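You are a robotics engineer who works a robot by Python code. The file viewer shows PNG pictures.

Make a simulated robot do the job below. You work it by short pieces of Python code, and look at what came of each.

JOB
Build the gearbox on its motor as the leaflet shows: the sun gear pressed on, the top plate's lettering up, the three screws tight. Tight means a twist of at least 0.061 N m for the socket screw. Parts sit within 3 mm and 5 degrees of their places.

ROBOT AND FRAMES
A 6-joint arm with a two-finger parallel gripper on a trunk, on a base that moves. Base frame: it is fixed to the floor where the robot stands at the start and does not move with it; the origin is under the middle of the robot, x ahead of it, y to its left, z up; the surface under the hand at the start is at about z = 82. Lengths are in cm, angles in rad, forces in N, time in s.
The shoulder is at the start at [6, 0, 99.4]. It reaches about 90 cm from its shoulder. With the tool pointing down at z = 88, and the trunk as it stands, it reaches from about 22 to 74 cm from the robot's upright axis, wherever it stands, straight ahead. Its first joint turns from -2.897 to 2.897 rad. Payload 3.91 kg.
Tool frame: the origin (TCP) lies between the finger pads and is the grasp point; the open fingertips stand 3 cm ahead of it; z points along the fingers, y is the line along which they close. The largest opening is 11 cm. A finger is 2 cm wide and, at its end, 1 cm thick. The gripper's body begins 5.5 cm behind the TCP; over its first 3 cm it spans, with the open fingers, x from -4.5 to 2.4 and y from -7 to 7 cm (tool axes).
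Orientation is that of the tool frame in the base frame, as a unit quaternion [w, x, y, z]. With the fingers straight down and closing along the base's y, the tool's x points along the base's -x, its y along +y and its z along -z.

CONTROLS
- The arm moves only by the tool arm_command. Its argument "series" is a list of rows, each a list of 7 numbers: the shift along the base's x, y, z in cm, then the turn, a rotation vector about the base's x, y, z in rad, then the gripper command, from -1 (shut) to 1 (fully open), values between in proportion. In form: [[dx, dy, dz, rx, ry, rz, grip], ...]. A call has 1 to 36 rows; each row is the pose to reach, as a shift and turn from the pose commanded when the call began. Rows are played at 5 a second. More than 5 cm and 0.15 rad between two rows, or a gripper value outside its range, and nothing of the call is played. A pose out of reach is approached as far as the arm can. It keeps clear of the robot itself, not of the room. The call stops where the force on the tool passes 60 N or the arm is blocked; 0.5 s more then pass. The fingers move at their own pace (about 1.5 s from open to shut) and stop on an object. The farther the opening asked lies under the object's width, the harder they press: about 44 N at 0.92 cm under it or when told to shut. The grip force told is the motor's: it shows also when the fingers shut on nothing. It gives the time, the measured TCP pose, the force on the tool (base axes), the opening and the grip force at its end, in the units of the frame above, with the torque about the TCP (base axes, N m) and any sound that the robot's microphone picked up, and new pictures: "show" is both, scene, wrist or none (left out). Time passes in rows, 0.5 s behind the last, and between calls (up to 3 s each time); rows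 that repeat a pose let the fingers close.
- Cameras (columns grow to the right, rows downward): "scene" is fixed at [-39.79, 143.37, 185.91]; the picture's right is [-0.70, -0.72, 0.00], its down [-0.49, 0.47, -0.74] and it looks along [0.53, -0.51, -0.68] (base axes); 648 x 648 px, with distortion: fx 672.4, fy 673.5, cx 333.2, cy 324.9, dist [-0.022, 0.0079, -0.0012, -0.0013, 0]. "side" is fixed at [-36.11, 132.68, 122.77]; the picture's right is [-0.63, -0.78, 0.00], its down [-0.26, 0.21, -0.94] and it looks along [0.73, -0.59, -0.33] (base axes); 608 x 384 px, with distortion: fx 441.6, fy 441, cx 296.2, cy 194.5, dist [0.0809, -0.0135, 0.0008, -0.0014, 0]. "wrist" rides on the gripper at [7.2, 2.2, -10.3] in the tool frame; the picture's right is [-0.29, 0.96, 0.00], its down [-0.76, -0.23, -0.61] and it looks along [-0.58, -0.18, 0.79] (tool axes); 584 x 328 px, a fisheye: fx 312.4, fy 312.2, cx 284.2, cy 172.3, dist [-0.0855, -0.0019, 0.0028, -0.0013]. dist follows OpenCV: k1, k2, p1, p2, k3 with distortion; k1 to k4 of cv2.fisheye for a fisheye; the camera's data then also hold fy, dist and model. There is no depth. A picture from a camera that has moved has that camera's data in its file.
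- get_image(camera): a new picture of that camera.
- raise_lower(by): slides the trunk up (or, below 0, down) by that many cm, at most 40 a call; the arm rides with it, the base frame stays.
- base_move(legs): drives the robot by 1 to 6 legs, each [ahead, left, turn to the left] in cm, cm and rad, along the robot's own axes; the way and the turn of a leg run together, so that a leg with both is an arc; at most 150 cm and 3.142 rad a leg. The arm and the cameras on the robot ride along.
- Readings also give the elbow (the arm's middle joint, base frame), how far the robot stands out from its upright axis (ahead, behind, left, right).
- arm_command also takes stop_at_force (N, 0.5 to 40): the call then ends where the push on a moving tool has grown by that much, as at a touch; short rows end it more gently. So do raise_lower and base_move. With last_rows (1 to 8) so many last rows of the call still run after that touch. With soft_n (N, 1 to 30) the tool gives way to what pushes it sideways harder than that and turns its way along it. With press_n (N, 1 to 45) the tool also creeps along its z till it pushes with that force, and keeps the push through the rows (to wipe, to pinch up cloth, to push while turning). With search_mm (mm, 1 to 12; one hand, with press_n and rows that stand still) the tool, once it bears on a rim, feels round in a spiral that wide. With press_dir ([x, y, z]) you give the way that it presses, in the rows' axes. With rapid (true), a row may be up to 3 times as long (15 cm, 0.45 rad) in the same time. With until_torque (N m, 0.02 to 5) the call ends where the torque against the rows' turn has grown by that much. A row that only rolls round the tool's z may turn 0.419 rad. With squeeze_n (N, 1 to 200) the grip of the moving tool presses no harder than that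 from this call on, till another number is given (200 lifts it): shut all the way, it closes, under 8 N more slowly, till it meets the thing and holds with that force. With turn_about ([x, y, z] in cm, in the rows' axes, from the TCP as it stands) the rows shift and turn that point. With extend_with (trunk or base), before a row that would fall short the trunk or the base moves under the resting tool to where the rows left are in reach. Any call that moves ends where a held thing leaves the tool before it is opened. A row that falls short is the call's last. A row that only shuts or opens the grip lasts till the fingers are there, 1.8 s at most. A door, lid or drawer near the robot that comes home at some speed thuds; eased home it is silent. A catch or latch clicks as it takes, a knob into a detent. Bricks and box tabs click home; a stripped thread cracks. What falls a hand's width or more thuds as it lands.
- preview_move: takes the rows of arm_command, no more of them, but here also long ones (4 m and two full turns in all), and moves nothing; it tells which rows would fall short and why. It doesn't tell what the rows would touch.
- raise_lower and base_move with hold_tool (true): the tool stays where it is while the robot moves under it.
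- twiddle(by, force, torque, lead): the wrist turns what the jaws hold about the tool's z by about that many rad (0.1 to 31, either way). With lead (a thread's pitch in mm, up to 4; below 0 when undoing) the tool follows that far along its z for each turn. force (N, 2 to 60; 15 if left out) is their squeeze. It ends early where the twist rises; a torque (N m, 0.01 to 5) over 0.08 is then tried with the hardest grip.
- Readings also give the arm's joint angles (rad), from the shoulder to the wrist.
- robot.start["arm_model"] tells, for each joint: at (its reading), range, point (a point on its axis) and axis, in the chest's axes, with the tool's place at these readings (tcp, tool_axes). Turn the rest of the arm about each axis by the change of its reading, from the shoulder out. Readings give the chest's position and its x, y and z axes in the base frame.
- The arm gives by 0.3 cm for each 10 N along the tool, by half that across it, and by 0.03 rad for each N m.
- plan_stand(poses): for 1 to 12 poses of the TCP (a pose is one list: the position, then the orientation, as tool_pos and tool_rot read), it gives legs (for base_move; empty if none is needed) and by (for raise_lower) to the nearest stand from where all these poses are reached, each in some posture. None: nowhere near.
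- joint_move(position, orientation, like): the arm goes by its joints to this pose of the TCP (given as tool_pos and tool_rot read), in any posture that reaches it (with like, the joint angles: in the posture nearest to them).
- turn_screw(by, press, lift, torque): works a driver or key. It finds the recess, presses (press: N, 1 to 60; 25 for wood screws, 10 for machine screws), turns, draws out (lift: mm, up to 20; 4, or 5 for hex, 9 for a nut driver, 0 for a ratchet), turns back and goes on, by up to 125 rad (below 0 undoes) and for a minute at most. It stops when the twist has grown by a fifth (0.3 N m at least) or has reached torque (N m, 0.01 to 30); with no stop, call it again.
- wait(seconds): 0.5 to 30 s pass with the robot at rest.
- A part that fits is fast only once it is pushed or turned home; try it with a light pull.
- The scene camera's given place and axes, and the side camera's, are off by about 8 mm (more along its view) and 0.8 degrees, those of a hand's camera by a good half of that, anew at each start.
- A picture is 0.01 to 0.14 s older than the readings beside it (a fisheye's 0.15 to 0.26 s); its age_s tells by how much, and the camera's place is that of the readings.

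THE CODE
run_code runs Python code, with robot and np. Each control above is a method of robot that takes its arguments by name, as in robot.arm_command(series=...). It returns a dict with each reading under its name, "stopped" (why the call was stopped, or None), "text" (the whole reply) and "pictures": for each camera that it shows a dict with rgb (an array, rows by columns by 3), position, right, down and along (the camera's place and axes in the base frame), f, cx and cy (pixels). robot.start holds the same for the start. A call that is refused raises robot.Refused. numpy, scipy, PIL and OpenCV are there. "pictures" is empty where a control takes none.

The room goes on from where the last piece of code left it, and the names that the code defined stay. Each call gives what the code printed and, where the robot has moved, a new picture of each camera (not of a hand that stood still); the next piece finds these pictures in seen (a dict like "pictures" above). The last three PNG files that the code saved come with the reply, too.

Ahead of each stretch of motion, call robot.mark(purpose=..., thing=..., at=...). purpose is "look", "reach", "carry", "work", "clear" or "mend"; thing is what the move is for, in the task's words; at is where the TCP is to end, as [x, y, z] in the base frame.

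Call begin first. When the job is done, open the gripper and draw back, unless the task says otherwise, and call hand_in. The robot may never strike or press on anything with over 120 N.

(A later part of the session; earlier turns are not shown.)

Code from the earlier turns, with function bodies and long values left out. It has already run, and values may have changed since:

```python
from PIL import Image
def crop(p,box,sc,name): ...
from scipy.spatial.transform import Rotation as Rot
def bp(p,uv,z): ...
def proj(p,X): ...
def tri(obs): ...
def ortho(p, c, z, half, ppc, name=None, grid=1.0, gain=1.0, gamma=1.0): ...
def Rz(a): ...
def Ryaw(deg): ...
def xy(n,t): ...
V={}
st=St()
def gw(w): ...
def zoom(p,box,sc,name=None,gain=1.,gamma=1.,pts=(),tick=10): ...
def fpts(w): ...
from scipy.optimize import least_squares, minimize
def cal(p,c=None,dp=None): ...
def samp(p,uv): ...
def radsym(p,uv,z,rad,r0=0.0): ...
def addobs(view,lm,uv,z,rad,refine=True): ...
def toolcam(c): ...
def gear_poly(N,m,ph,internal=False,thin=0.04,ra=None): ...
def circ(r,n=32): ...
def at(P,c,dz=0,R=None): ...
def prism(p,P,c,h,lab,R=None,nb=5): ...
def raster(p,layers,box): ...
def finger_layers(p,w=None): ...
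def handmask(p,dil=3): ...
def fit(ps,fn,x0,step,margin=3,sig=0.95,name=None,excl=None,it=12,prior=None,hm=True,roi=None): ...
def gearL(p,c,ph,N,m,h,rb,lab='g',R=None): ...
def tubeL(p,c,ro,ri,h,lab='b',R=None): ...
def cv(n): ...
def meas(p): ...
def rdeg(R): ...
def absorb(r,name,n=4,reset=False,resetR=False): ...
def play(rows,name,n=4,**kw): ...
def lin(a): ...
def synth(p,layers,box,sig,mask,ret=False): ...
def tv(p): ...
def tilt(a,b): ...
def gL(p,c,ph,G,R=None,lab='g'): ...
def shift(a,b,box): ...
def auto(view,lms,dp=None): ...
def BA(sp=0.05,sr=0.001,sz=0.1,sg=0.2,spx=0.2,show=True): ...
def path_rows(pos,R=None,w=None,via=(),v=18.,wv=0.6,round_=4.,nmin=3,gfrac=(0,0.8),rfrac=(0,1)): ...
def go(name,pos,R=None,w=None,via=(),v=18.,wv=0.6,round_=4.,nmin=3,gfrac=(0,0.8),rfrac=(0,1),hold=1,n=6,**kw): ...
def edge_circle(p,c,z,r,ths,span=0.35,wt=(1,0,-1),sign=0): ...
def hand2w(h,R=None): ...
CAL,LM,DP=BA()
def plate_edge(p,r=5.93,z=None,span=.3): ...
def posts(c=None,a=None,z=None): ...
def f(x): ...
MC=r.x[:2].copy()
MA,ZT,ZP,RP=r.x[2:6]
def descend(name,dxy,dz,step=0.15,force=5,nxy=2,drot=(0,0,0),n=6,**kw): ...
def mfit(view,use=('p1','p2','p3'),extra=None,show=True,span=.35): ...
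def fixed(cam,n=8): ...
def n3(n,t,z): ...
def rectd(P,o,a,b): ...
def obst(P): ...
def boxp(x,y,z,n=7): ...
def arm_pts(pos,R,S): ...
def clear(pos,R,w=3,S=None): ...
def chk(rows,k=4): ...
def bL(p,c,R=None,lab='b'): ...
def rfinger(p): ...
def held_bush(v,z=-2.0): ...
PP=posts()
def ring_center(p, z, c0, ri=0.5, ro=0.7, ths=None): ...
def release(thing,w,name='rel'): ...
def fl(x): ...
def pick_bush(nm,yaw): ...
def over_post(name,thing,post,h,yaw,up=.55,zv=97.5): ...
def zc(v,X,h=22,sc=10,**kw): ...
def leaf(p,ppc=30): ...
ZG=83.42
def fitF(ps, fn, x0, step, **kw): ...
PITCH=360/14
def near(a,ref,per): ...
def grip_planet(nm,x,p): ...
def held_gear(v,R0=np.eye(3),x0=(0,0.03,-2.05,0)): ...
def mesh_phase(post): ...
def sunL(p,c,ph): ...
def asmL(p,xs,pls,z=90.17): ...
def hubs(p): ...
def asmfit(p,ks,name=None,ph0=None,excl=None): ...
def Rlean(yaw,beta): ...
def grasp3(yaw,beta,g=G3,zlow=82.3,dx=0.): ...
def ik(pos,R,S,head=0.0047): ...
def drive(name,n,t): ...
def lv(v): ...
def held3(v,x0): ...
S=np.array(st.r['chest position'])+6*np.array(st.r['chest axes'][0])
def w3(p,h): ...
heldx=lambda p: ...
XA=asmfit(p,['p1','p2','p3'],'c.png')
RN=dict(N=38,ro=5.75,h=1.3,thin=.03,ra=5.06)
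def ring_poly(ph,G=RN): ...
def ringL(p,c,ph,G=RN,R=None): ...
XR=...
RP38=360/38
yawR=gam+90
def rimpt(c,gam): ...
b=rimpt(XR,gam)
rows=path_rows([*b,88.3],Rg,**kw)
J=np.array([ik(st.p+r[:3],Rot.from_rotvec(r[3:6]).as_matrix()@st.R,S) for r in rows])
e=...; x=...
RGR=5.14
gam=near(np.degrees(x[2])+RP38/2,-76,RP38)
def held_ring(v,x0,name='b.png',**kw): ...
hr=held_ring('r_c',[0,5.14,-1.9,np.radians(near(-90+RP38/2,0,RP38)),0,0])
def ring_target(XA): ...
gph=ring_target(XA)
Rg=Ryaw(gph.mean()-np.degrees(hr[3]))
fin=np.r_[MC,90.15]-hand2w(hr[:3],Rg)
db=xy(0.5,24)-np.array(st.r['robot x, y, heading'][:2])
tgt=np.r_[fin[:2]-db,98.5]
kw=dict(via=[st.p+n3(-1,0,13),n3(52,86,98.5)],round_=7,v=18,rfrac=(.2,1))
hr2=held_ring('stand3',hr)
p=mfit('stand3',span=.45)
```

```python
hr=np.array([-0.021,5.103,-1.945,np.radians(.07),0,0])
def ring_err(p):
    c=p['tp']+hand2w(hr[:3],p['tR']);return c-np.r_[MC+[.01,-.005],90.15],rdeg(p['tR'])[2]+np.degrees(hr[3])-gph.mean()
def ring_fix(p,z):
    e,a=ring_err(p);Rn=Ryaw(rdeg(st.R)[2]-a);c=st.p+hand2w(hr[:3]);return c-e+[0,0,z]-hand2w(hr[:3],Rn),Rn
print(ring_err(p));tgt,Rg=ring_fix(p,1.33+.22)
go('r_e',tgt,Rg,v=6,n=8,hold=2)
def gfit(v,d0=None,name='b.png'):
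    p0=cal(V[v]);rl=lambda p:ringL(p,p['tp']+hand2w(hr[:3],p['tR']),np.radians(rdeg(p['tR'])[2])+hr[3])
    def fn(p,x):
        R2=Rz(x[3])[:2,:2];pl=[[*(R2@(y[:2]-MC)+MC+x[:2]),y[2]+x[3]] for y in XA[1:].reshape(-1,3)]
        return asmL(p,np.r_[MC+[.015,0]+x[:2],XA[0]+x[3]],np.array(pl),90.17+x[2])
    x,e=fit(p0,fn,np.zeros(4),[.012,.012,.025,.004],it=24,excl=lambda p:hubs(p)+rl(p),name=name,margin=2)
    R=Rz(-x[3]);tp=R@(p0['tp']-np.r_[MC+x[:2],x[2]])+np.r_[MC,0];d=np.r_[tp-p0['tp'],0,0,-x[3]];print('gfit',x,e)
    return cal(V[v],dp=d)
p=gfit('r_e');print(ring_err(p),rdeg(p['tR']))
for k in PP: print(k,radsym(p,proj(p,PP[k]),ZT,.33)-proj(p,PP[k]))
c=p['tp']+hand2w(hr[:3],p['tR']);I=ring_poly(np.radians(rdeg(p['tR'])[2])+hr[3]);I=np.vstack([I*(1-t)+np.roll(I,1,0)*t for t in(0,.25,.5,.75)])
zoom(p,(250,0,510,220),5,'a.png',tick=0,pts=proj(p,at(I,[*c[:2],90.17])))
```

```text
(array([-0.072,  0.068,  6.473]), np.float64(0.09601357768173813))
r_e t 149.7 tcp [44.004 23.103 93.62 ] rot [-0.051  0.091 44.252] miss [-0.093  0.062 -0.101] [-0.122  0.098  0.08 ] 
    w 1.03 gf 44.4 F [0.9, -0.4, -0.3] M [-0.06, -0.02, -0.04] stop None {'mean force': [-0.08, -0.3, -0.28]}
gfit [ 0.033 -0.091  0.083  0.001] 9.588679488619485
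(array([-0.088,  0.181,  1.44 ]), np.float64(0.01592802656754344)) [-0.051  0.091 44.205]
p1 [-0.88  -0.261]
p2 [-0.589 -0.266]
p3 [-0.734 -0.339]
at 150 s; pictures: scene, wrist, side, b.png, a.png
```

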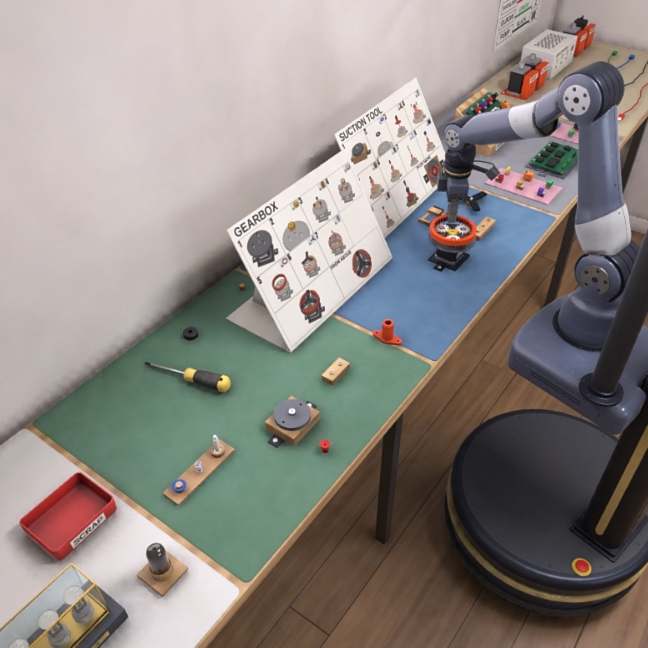

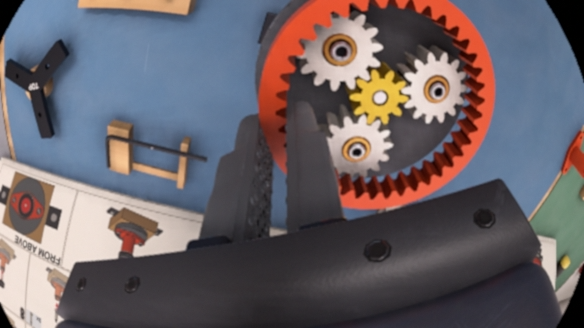

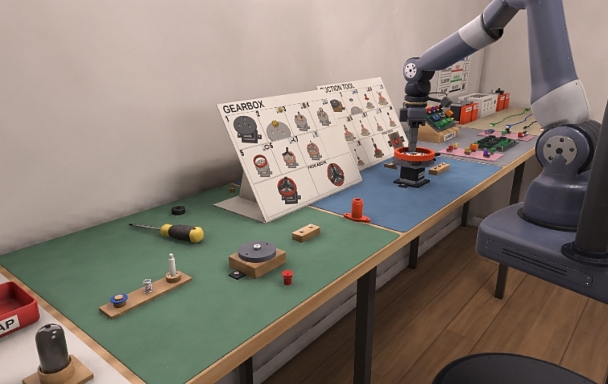

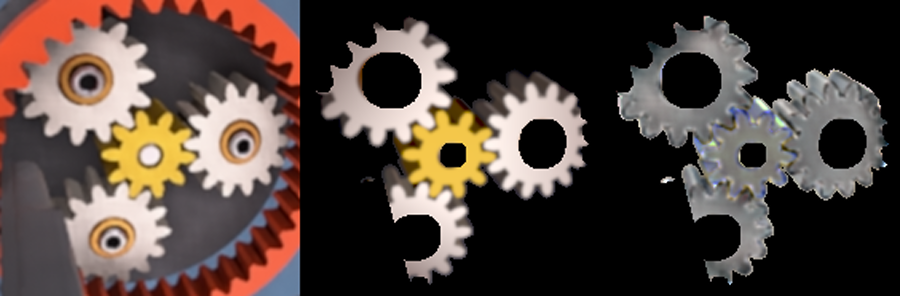

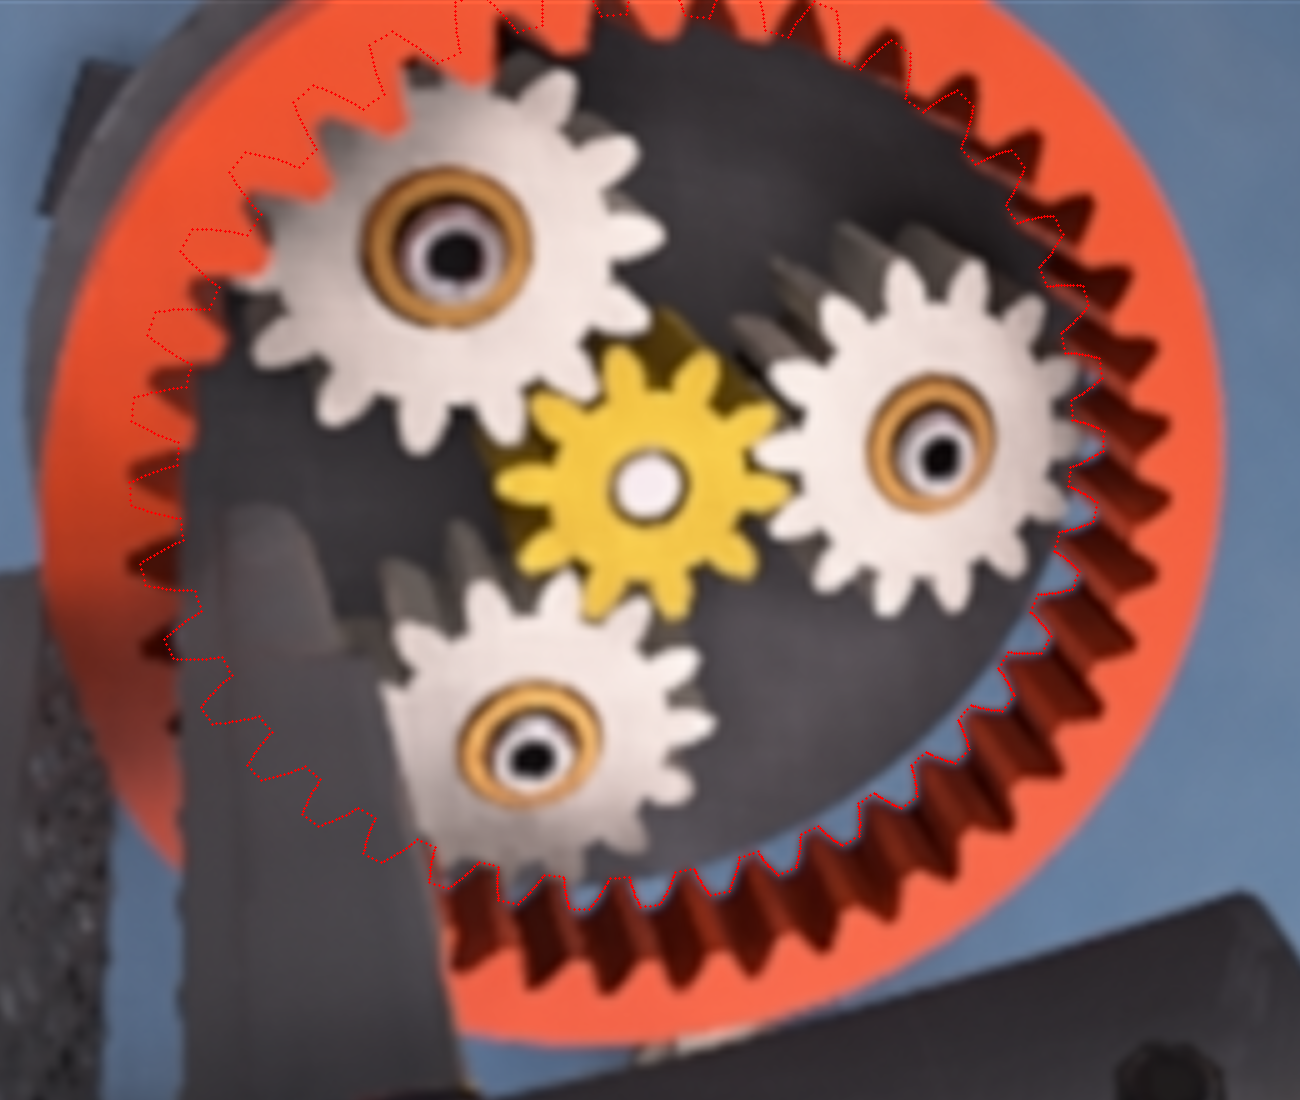

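```python
tgt,Rg=ring_fix(p,1.44)
go('r_f',tgt,Rg,v=6,n=8,hold=1)
p=gfit('r_f');e,a=ring_err(p);print(e,a)
c=p['tp']+hand2w(hr[:3],p['tR']);I=ring_poly(np.radians(rdeg(p['tR'])[2])+hr[3]);I=np.vstack([I*(1-t)+np.roll(I,1,0)*t for t in(0,.25,.5,.75)])
zoom(p,(250,0,510,220),5,'c.png',tick=0,pts=proj(p,at(I,[*c[:2],90.17])))
if np.abs(e[:2]).max()<.1 and abs(a)<.3:
    d=-e[:2]*.8
    rows=[[*d,-.02,0,0,0,-1]]+[[*d,-z,0,0,0,-1] for z in np.arange(.08,1.75,.13)]
    play(rows,'r_g',n=8,stop_at_force=4)
    p=gfit('r_g');print(ring_err(p));zoom(p,(250,0,510,220),5,'a.png',tick=0)
```

```text
r_f t 150.8 tcp [44.083 22.904 93.573] rot [-0.028  0.072 44.252] miss [-0.037 -0.011 -0.113] [-0.096  0.103  0.052] 
    w 1.03 gf 43.9 F [0.1, -1.0, -0.9] M [0.0, -0.03, -0.03] stop None {'mean force': [-0.19, 0.12, -0.05]}
gfit [-0.035 -0.077  0.046  0.   ] 9.949981651885823
[ 0.06  -0.032  1.433] 0.036966126776931674
r_g t 153.9 tcp [44.065 22.915 92.05 ] rot [ 0.055  0.051 44.221] miss [ 0.047 -0.036  0.198] [ 0.132  0.068 -0.044] 
    w 1.03 gf 44.0 F [0.0, 1.0, 1.0] M [0.05, 0.07, -0.04] stop None {}
gfit [-0.004 -0.023 -0.187  0.002] 9.377185100113833
(array([ 0.012, -0.071,  0.148]), np.float64(-0.08367256879760276))
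at 154 s; pictures: scene, wrist, side, c.png, b.png, a.png
```

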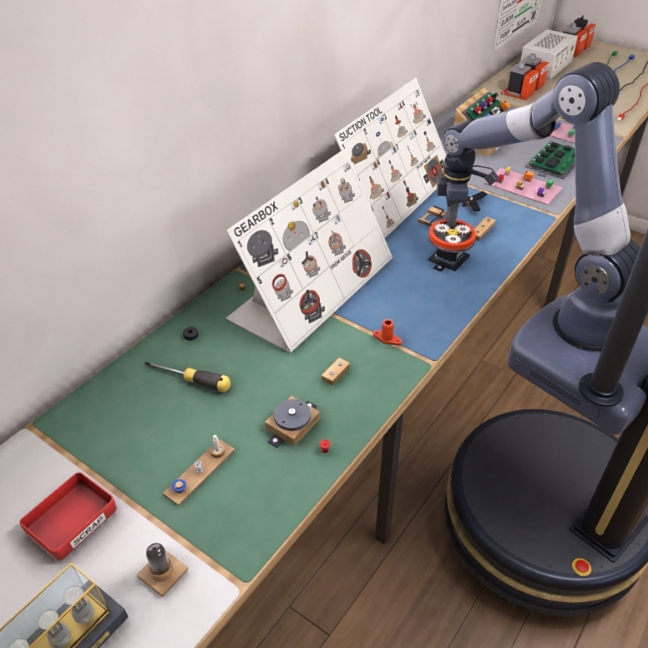

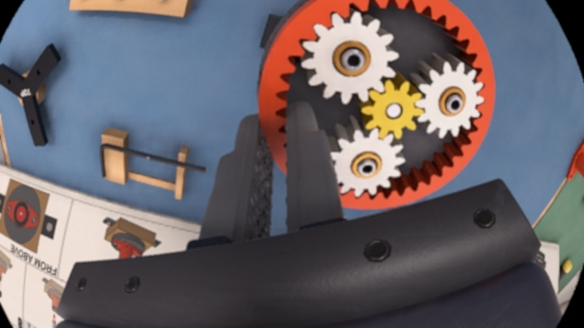

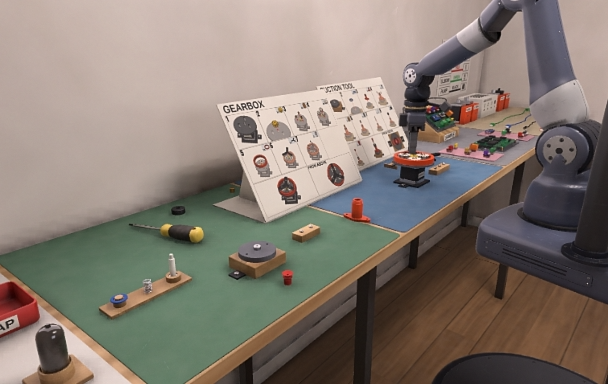

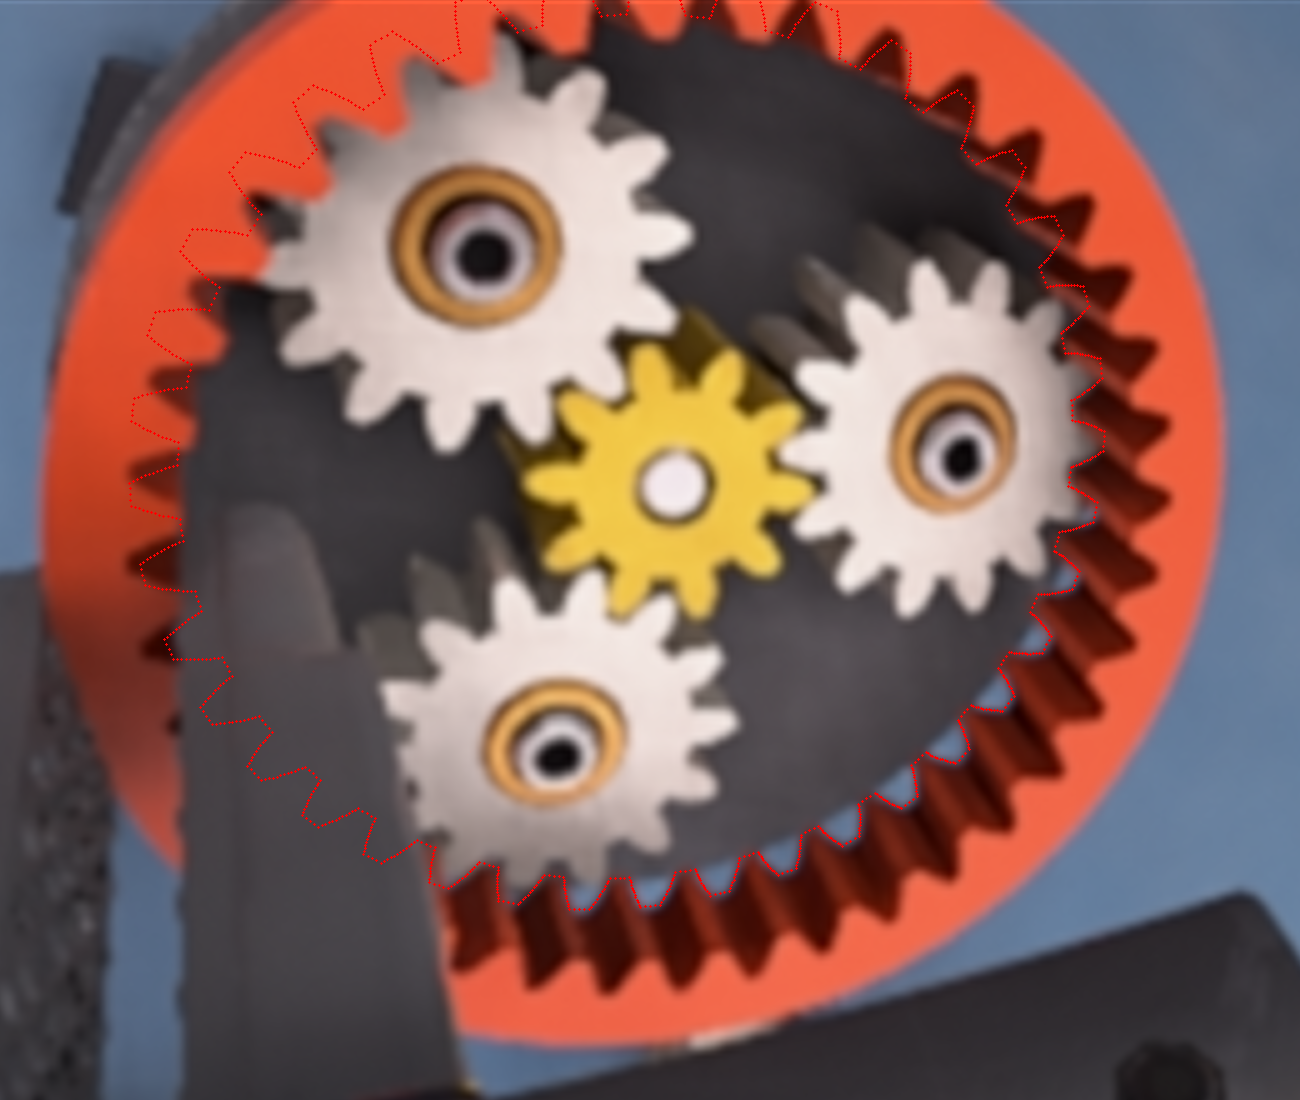

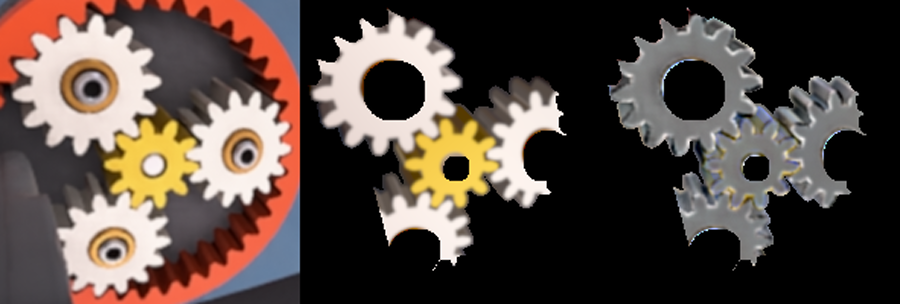

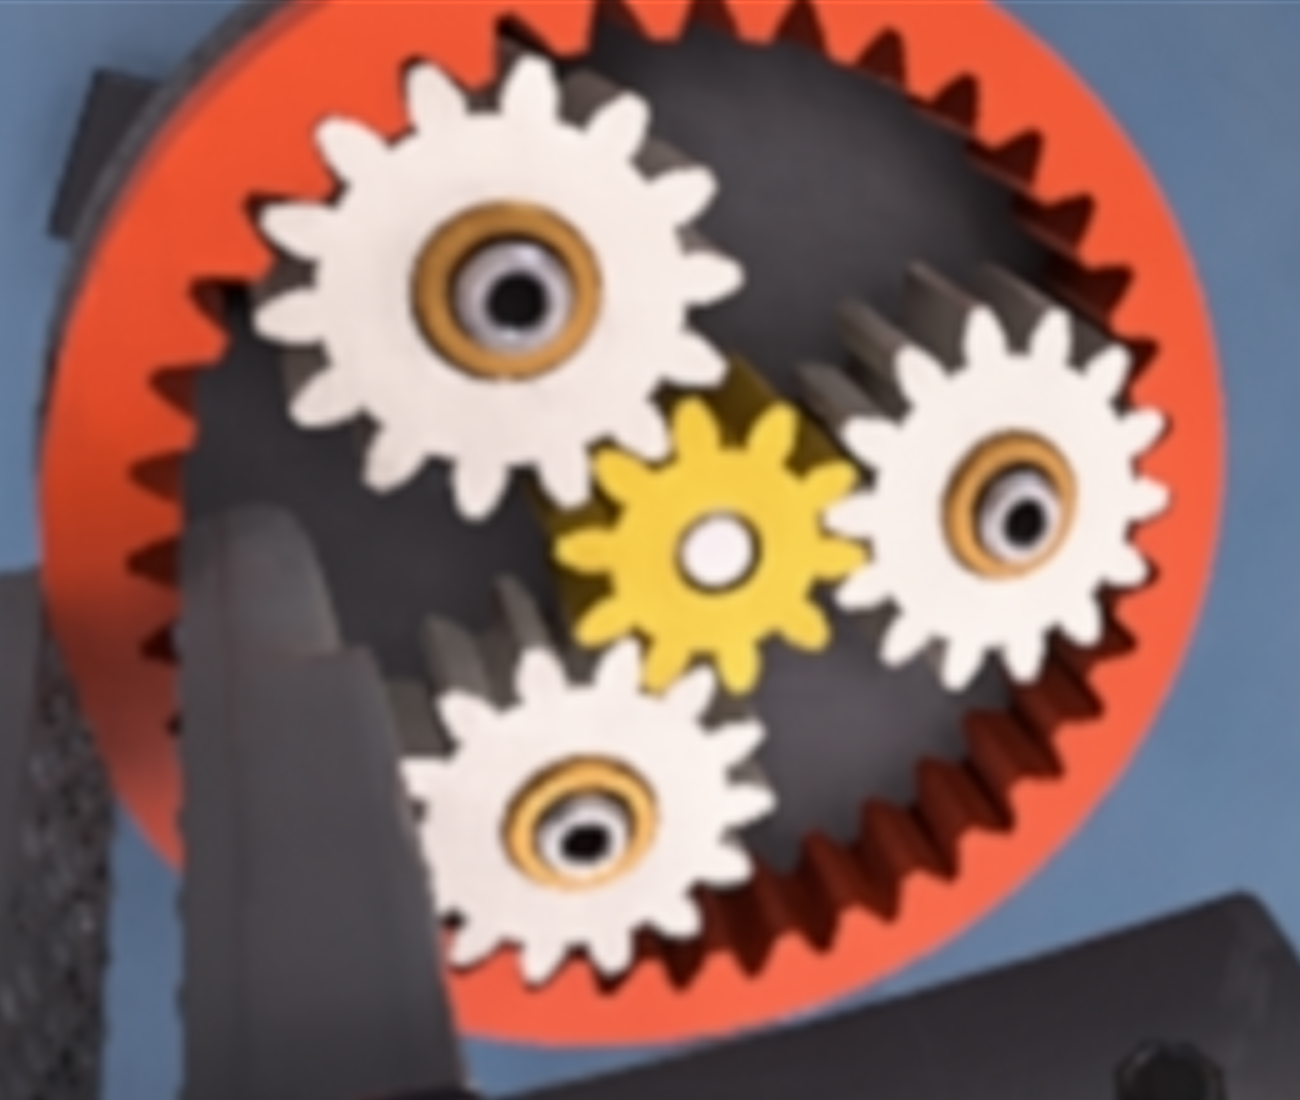

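```python
robot.mark(purpose='clear',thing='ring gear',at=fl(st.p+[0,0,5]))
play([[0,0,.08,0,0,0,gw(1.7)]]*2,'r_h',n=8)
def pfit(v,use=('p1','p2','p3')):
    p=cal(V[v],dp=DP.get(v));ob={k:radsym(p,proj(p,PP[k]),ZT,.33) for k in use}
    r=least_squares(lambda d:np.r_[np.ravel([(proj(cal(V[v],dp=d),PP[k])-u)/.2 for k,u in ob.items()]),d[:3]/.1,d[3:]/.0015],np.zeros(6),x_scale='jac');DP[v]=r.x;return cv(v)
for v in('r_e','r_f','r_h'): pfit(v);print(v,DP[v])
p=cv('r_h');x,e=fit(p,lambda p,x:ringL(p,x[:3],x[3],RN,tilt(x[4],x[5])),[*MC,90.15,np.radians(44.2),0,0],[.012,.012,.02,.003,.005,.005],it=24,margin=2,excl=lambda p:asmL(p,np.r_[MC,XA[0]],XA[1:].reshape(-1,3)));print('ring',x[:2]-MC,x[2],np.degrees(x[3:]),e)
def ypoly(ph,L,W):
    o=[]
    for k in range(3):
        a=ph+k*2*np.pi/3;R2=Rz(a)[:2,:2];r0=W/2/np.tan(np.pi/3)
        pts=[[x,-W/2] for x in np.linspace(r0,L,4)]+[[x,W/2] for x in np.linspace(L,r0,4)[:-1]];o+=list(np.array(pts)@R2.T)
    return np.array(o)
TP=dict(L=5.8,W=1.8,h=.4,rh=.22)
def topL(p,c,ph,G=TP,R=None):
    return prism(p,ypoly(ph,G['L'],G['W']),c,G['h'],'y',R,nb=1)+[('yo',at(circ(G['rh'],16)+3*np.array([np.cos(ph+k*2*np.pi/3),np.sin(ph+k*2*np.pi/3)]),c,0,R)) for k in range(3)]
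X,e=tri([(cv('m_a'),(100.5,174.5)),(cv('stand3'),(62.5,67)),(cv('start'),(176.5,220.7)),(cv('bC_d'),(22,55))]);print(X,e)
ims=[ortho(cv(v),X,X[2],7,45,grid=2,gamma=.55) for v in('m_a','stand3','r_e','p1_d')]
Image.fromarray(np.vstack([np.hstack(ims[:2]),np.hstack(ims[2:])])).save('a.png');XT=X
```

```text
r_h t 154.7 tcp [44.091 22.894 92.109] rot [ 0.072  0.066 44.254] miss [ 0.084 -0.067  0.054] [0.091 0.08  0.052] 
    w 1.73 gf 0.1 F [0.1, 0.8, 0.0] M [0.03, 0.0, 0.01] stop None {}
r_e [-0.044  0.116 -0.053  0.     0.     0.   ]
r_f [ 0.012  0.105 -0.015  0.     0.    -0.   ]
r_h [-0.035  0.067 -0.07  -0.     0.001 -0.   ]
ring [ 0.03  -0.001] 90.14436378891342 [44.393 -0.09   0.281] 14.492759696178203
[52.816  2.197 83.459] [array([0. , 0.3]), array([-0.2, -0.5]), array([0.4, 0.3]), array([ 0.3, -0.8])]
at 155 s; pictures: scene, wrist, side, a.png
```

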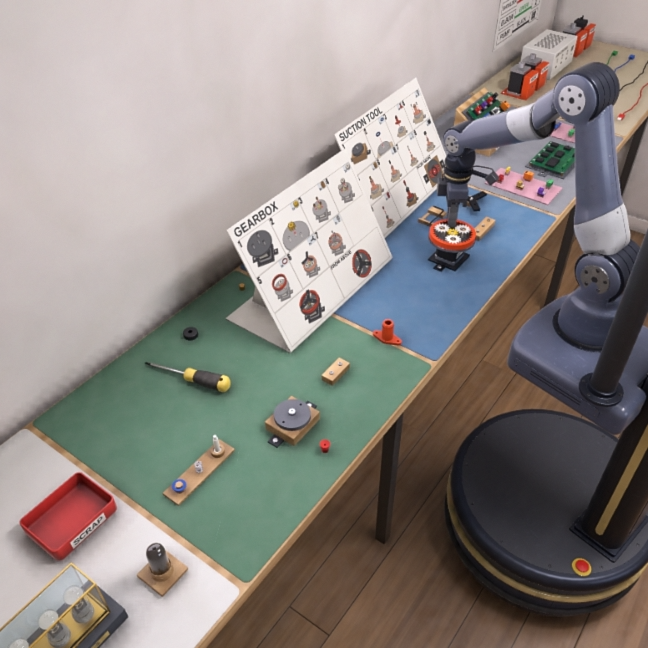

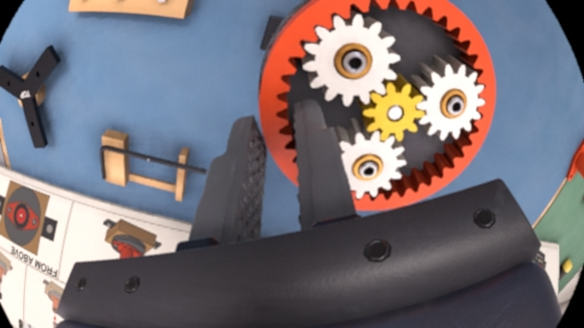

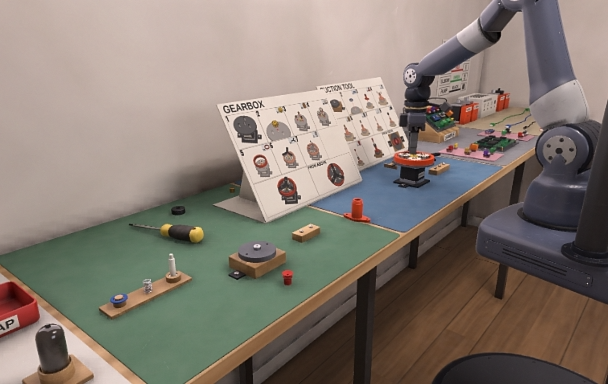

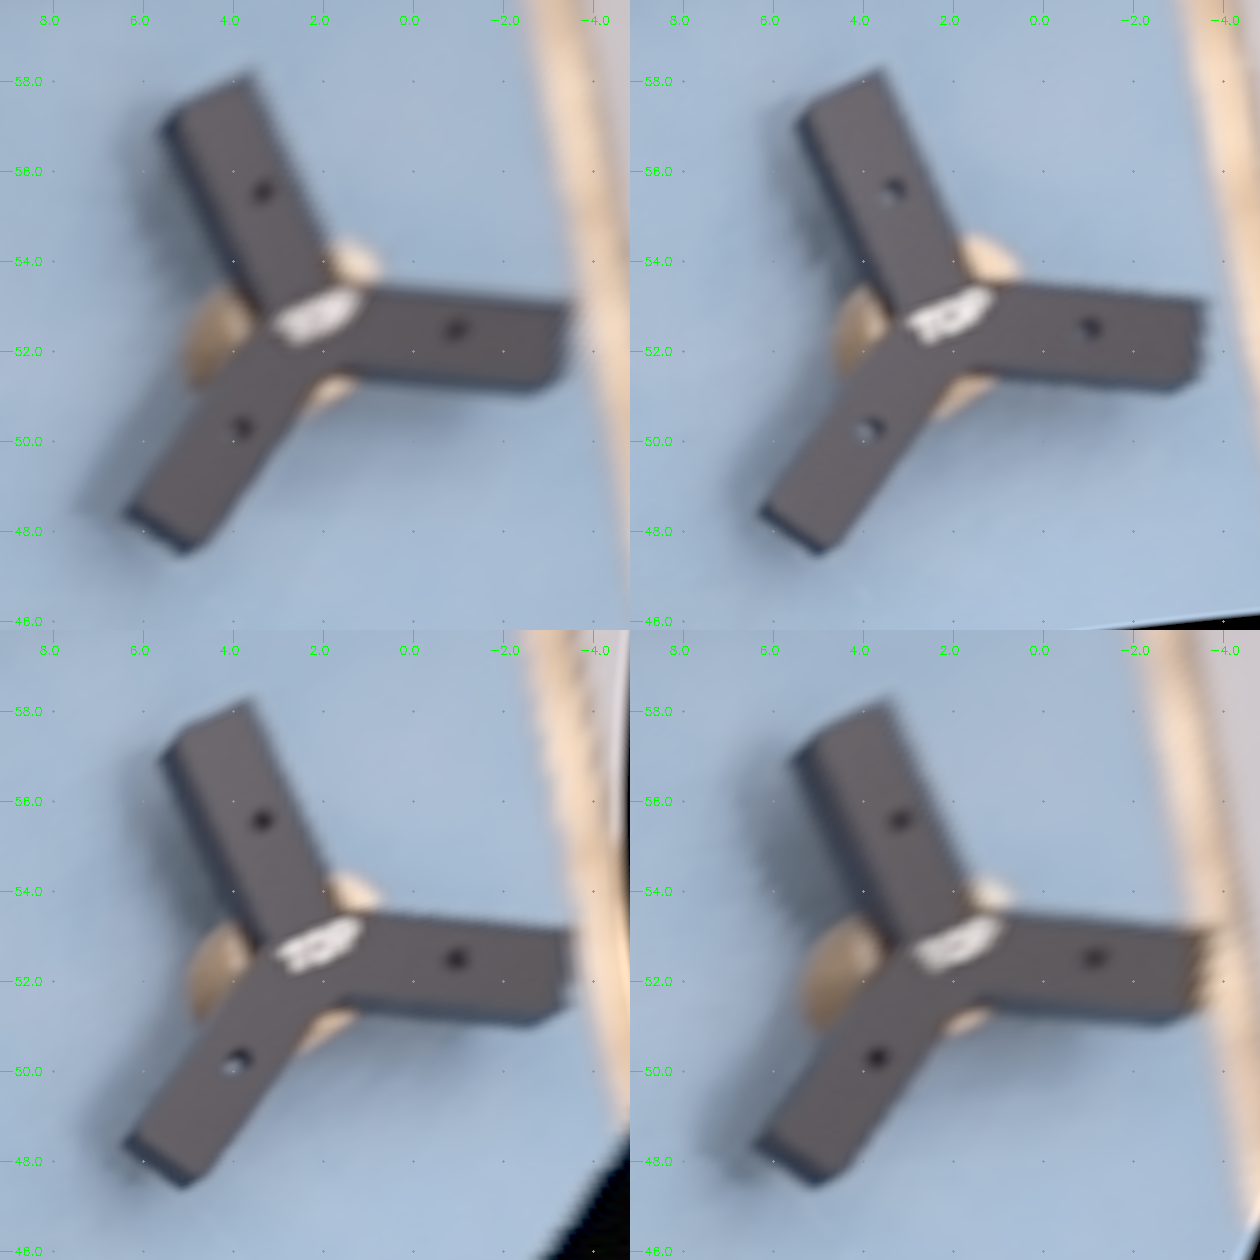

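```python
hubx=lambda p:[('x',at(circ(2.1),[XT[0],XT[1],z])) for z in(82.1,82.7,83.3)]
x,e=fit([cv(v) for v in('m_a','stand3','r_e','bC_d','bA_d')],lambda p,x:topL(p,x[:3],x[3],dict(L=x[4],W=x[5],h=x[6],rh=.22)),[*XT,np.radians(24.5),5.7,1.7,.35],[.03,.03,.03,.008,.03,.03,.03],it=20,excl=hubx);print(x,np.degrees(x[3]),e)
XT=x[:3].copy();phT=x[3];TP.update(L=x[4],W=x[5],h=x[6])
b=XT[:2]+3.1*np.array([np.cos(phT),np.sin(phT)]);Rg=Ryaw(np.degrees(phT))
robot.mark(purpose='reach',thing='top plate',at=fl([*b,86.0]))
kw=dict(w=3.4,via=[st.p+[0,0,5.5],[*(b*.8+st.p[:2]*.2),95]],round_=4,v=16,rfrac=(.15,.85),gfrac=(.2,.7))
assert chk(path_rows([*b,88.3],Rg,**kw))>2
go('t_a',[*b,88.3],Rg,n=8,hold=2,**kw);p=cv('t_a')
x,e=fit(p,lambda p,x:topL(p,x[:3],x[3],dict(TP,W=x[4],rh=x[5])),[*XT,phT,TP['W'],.22],[.015,.015,.03,.004,.015,.01],it=24,excl=hubx,name='b.png');print(x,np.degrees(x[3]),e)
zoom(p,(100,0,460,230),4,'a.png',tick=20,gamma=.6)
```

```text
[52.581  2.343 83.785  0.432  5.585  1.839  0.943] 24.729568114627003 15.947519469554923
[('finger-S', 7.5), ('hand-S', 7.9), ('hand-motor', 8.0), ('neck-motor', 11.3)]
t_a t 158.4 tcp [55.402  3.681 88.275] rot [ 0.011 -0.027 24.788] miss [ 0.013  0.1   -0.059] [ 0.039 -0.057  0.14 ] 
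    w 3.39 gf 0.0 F [0.5, -1.1, -0.4] M [-0.03, -0.02, 0.01] stop None {'mean force': [0.26, 0.23, 0.19]}
[52.476  2.49  84.081  0.43   1.855  0.287] 24.609884705055784 6.566498527764475
at 158 s; pictures: scene, wrist, side, b.png, a.png
```

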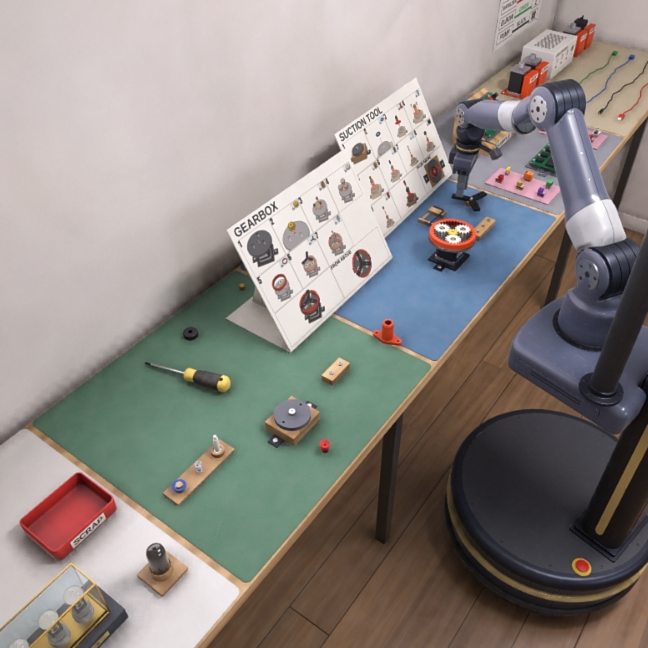

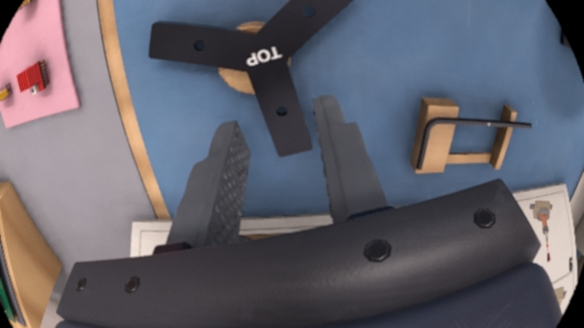

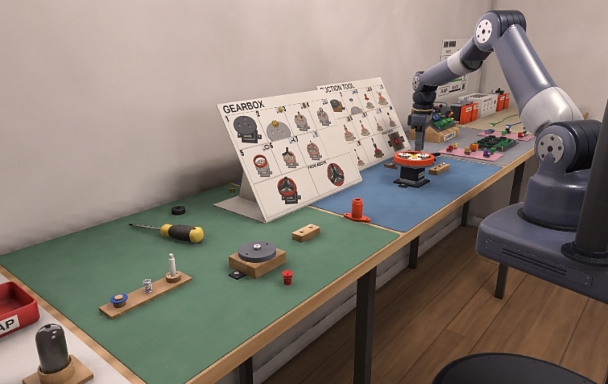

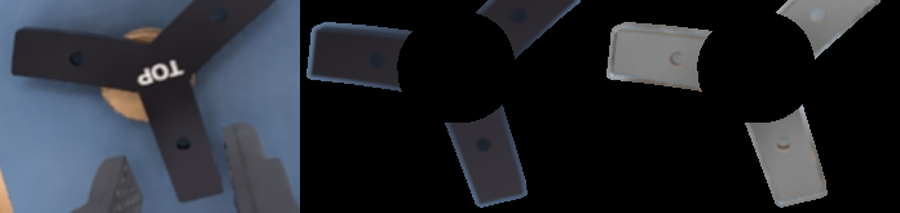

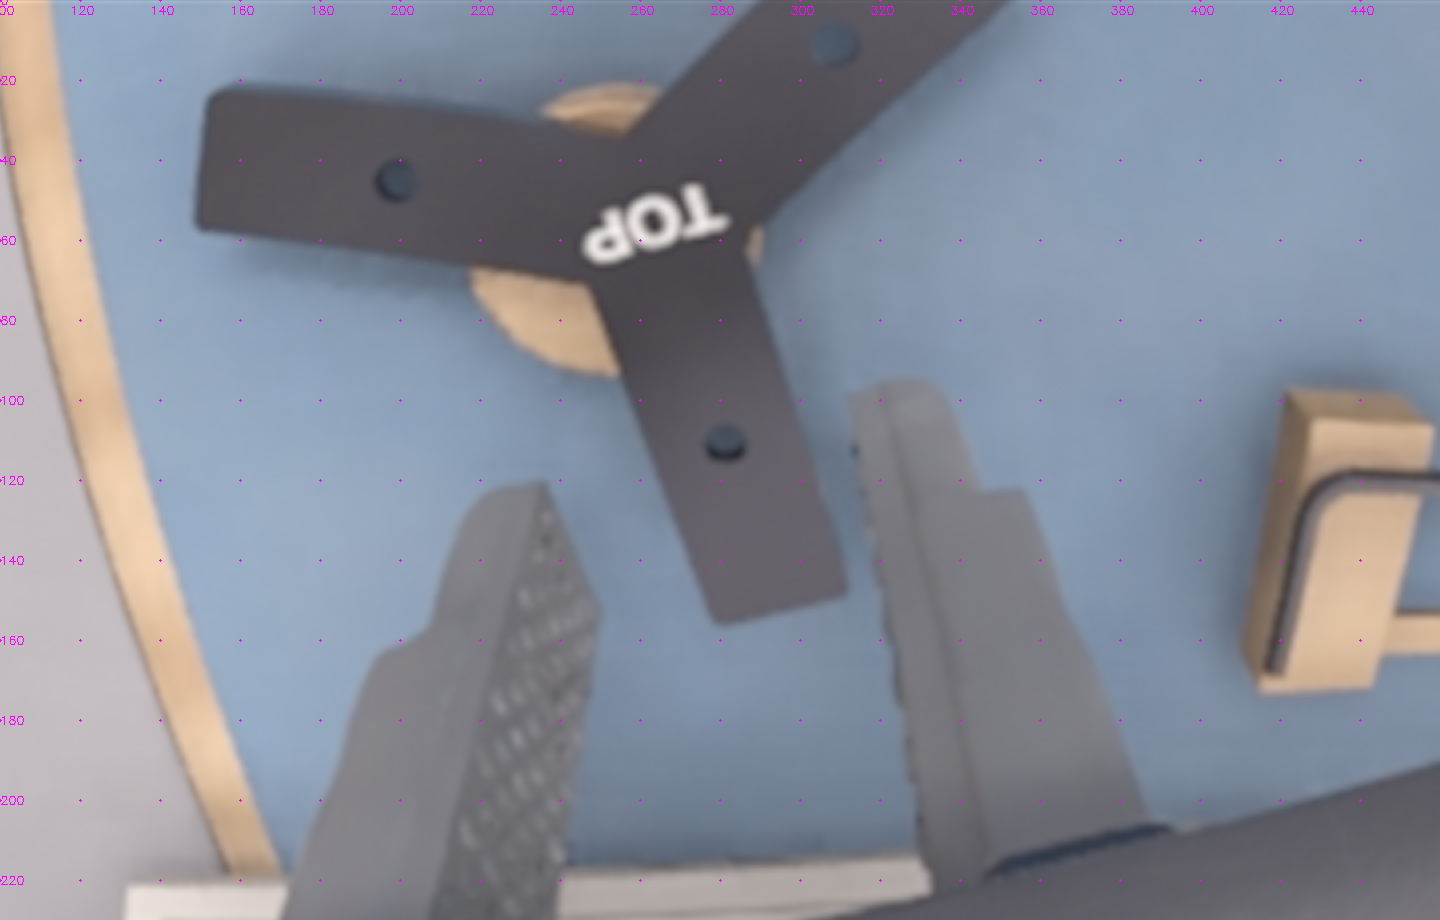

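```python
def holes(c,ph,R=None): return at(3*np.c_[np.cos(ph+np.arange(3)*2*np.pi/3),np.sin(ph+np.arange(3)*2*np.pi/3)],c,0,R)
U=np.array([(281.4,110.7),(308.7,11.2),(198.8,44.8)])
r=least_squares(lambda x:(proj(p,holes(x[:3],x[3]))-U).ravel(),[*XT,phT]);print(r.x,np.degrees(r.x[3]),r.fun)
def holeL(p,c,ph,rh,h,R=None):
    L=[]
    for i,H in enumerate(holes(c,ph,R)):
        a=np.linspace(0,2*np.pi,25);C=np.c_[np.cos(a),np.sin(a)]
        L+=[('w%d'%i,at(circ(rh),H,0,R)),('o%dh'%i,at(circ(rh),H,-h,R)),('p%dt'%i,at(np.vstack([C*.9,C[::-1]*rh]),H,0,R))]
    return L
def holeROI(p,x): return [('r',at(circ(.45),H)) for H in holes(x[:3],x[3])]
x,e=fit(p,lambda p,x:holeL(p,x[:3],x[3],x[4],x[5]),[*r.x,.26,.35],[.012,.012,.03,.004,.01,.03],it=30,roi=holeROI,margin=1,name='b.png');print(x,np.degrees(x[3]),e)
for u in[(279,157),(312,148.7),(148.2,57.3),(247,71.3)]: print(Rz(-x[3])@(bp(p,u,x[2])-x[:3]))
ims=[]
for v in('r_h','p1_e'):
    q=cv(v);P=np.vstack([at(ypoly(x[3],5.65,1.7),x[:3]),at(ypoly(x[3],5.65,1.7),x[:3],-x[5]),holes(x[:3],x[3])]);uv=proj(q,P);c=uv.mean(0).astype(int)
    ims.append(zoom(q,(0,c[1]-55,70,c[1]+55),9,gamma=.55,tick=0,pts=uv))
Image.fromarray(np.hstack(ims)).save('a.png')
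```

```text
[52.439  2.484 84.043  0.427] 24.483109035130784 [-0.271  0.111  0.055 -0.28   0.237  0.173]
[52.443  2.486 84.047  0.43   0.279  0.355] 24.62938312928798 0.8627255217763534
[ 5.594 -0.915  0.   ]
[5.579 0.907 0.   ]
[-1.991 -5.285  0.   ]
[ 0.525 -0.915  0.   ]
at 158 s; pictures: b.png, a.png
```

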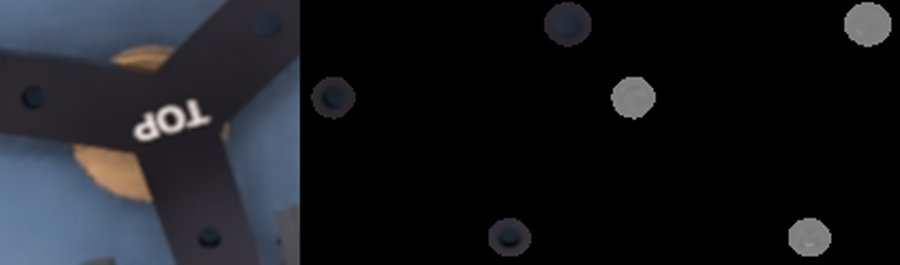

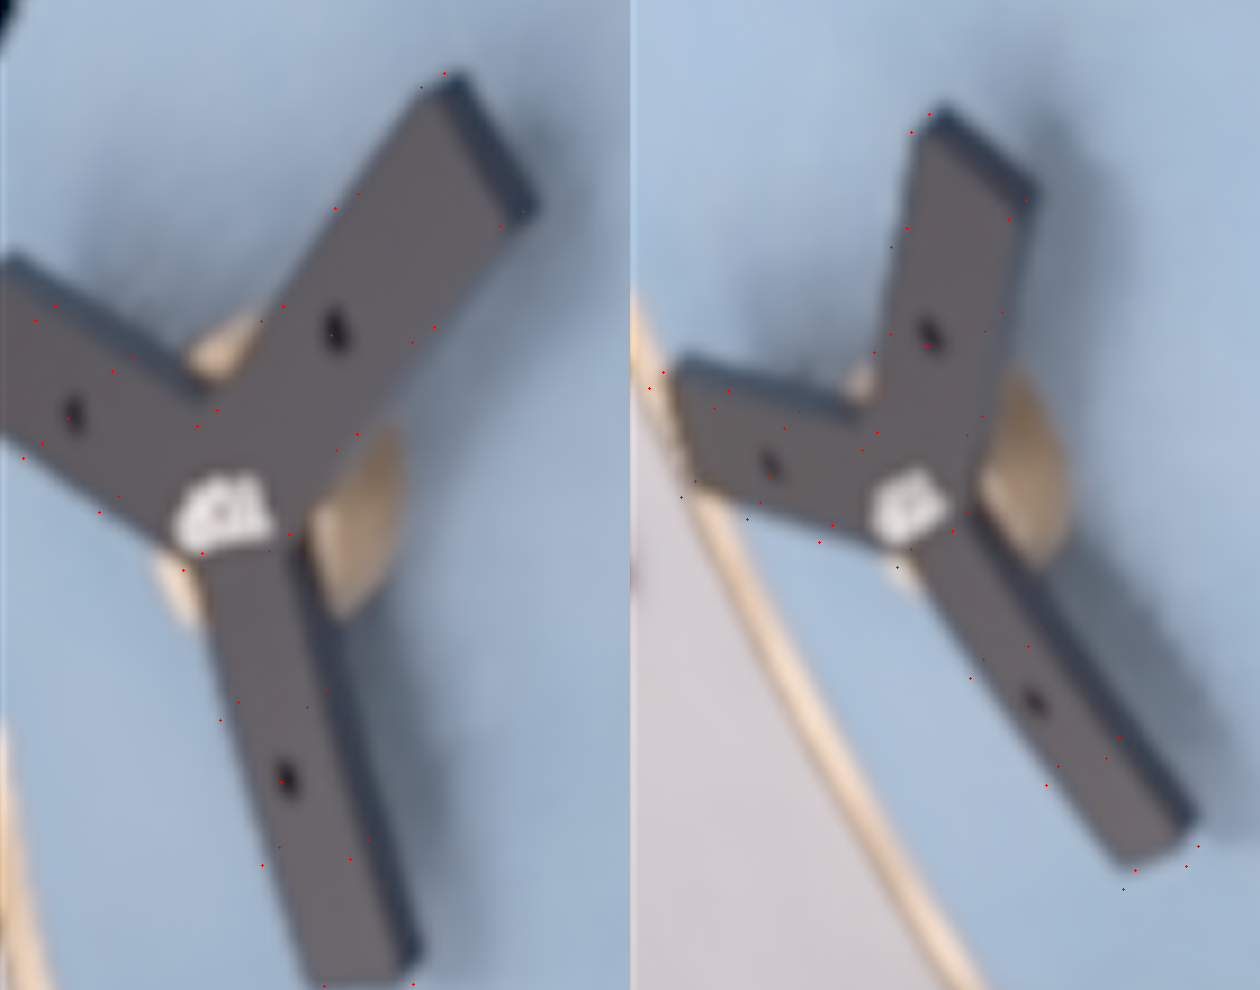

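```python
TP.update(L=5.6,W=1.82,h=.38,rh=.275);XT=x[:3].copy();phT=x[3]
b=XT[:2]+3.1*np.array([np.cos(phT),np.sin(phT)]);Rg=Ryaw(np.degrees(phT)+rdeg(st.R)[2]-rdeg(p['tR'])[2])
tgt=np.r_[b,86.5]+(st.p-p['tp'])-hand2w([0,.02,0])
go('t_b',tgt,Rg,w=2.7,v=6,hold=0,n=1)
p=play([[0,0,0,0,0,0,-1]]*2,'t_c',n=8,squeeze_n=25)
def held_top(v,x0,name='b.png'):
    x,e=fit(tv(v),lambda p,x:holeL(p,x[:3],x[3],TP['rh'],TP['h']),x0,[.012,.012,.03,.004],it=30,roi=holeROI,margin=1,name=name);print('held top',x[:3],np.degrees(x[3]),e);return x
ht=held_top('t_c',[-3.1,0.02,-2.46,0])
zoom(p,(100,0,460,230),3.5,'c.png',tick=20,gamma=.6,pts=proj(tv('t_c'),at(ypoly(ht[3],5.6,1.82),ht[:3])))
assert 1.6<p['r']['width']<1.9 and abs(ht[2]+2.46)<.2
Rg=Ryaw(np.degrees(MA-ht[3]));tgt=np.r_[MC,ZT+.38+.8]-hand2w(ht[:3],Rg)
robot.mark(purpose='carry',thing='top plate',at=fl(tgt-[0,0,.8]))
kw=dict(via=[st.p+[-.5,.5,10],[*tgt[:2],97.5]],round_=5,v=16,rfrac=(.2,.8))
assert chk(path_rows(tgt,Rg,**kw))>2
p=go('t_d',tgt,Rg,n=8,hold=2,**kw)
zoom(p,(100,0,460,230),4,'a.png',tick=20,gamma=.7,pts=proj(tv('t_d'),at(ypoly(ht[3],5.6,1.82),ht[:3])))
```

```text
t_b t 159.6 tcp [55.281  3.706 86.477] rot [ 0.015  0.032 24.688] miss [ 0.035 -0.068 -0.09 ] [0.018 0.081 0.226] 
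    w 2.73 gf 0.0 F [0.1, 0.2, 0.3] M [0.0, 0.01, -0.04] stop None {}
t_c t 160.8 tcp [55.284  3.693 86.477] rot [ 0.019  0.025 24.527] miss [ 0.029 -0.073 -0.056] [ 0.025  0.035 -0.251] 
    w 1.87 gf 25.6 F [0.3, -1.6, 1.4] M [-0.06, 0.0, 0.02] stop None {'mean force': [0.11, -0.14, 1.19]}
held top [-3.182  0.026 -2.426] 0.0488957042728805 1.223831678257755
[('hand-S', 7.6), ('finger-S', 7.7), ('hand-motor', 9.0), ('hand-table', 10.9)]
t_d t 164.3 tcp [43.582 27.276 94.107] rot [ 0.067 -0.021 10.852] miss [-0.046  0.113 -0.048] [ 0.165 -0.035  0.042] 
    w 1.87 gf 26.0 F [-0.3, -0.5, -1.1] M [0.02, -0.01, 0.0] stop None {'mean force': [-0.17, -0.03, -0.36]}
at 164 s; pictures: scene, wrist, side, b.png, c.png, a.png
```

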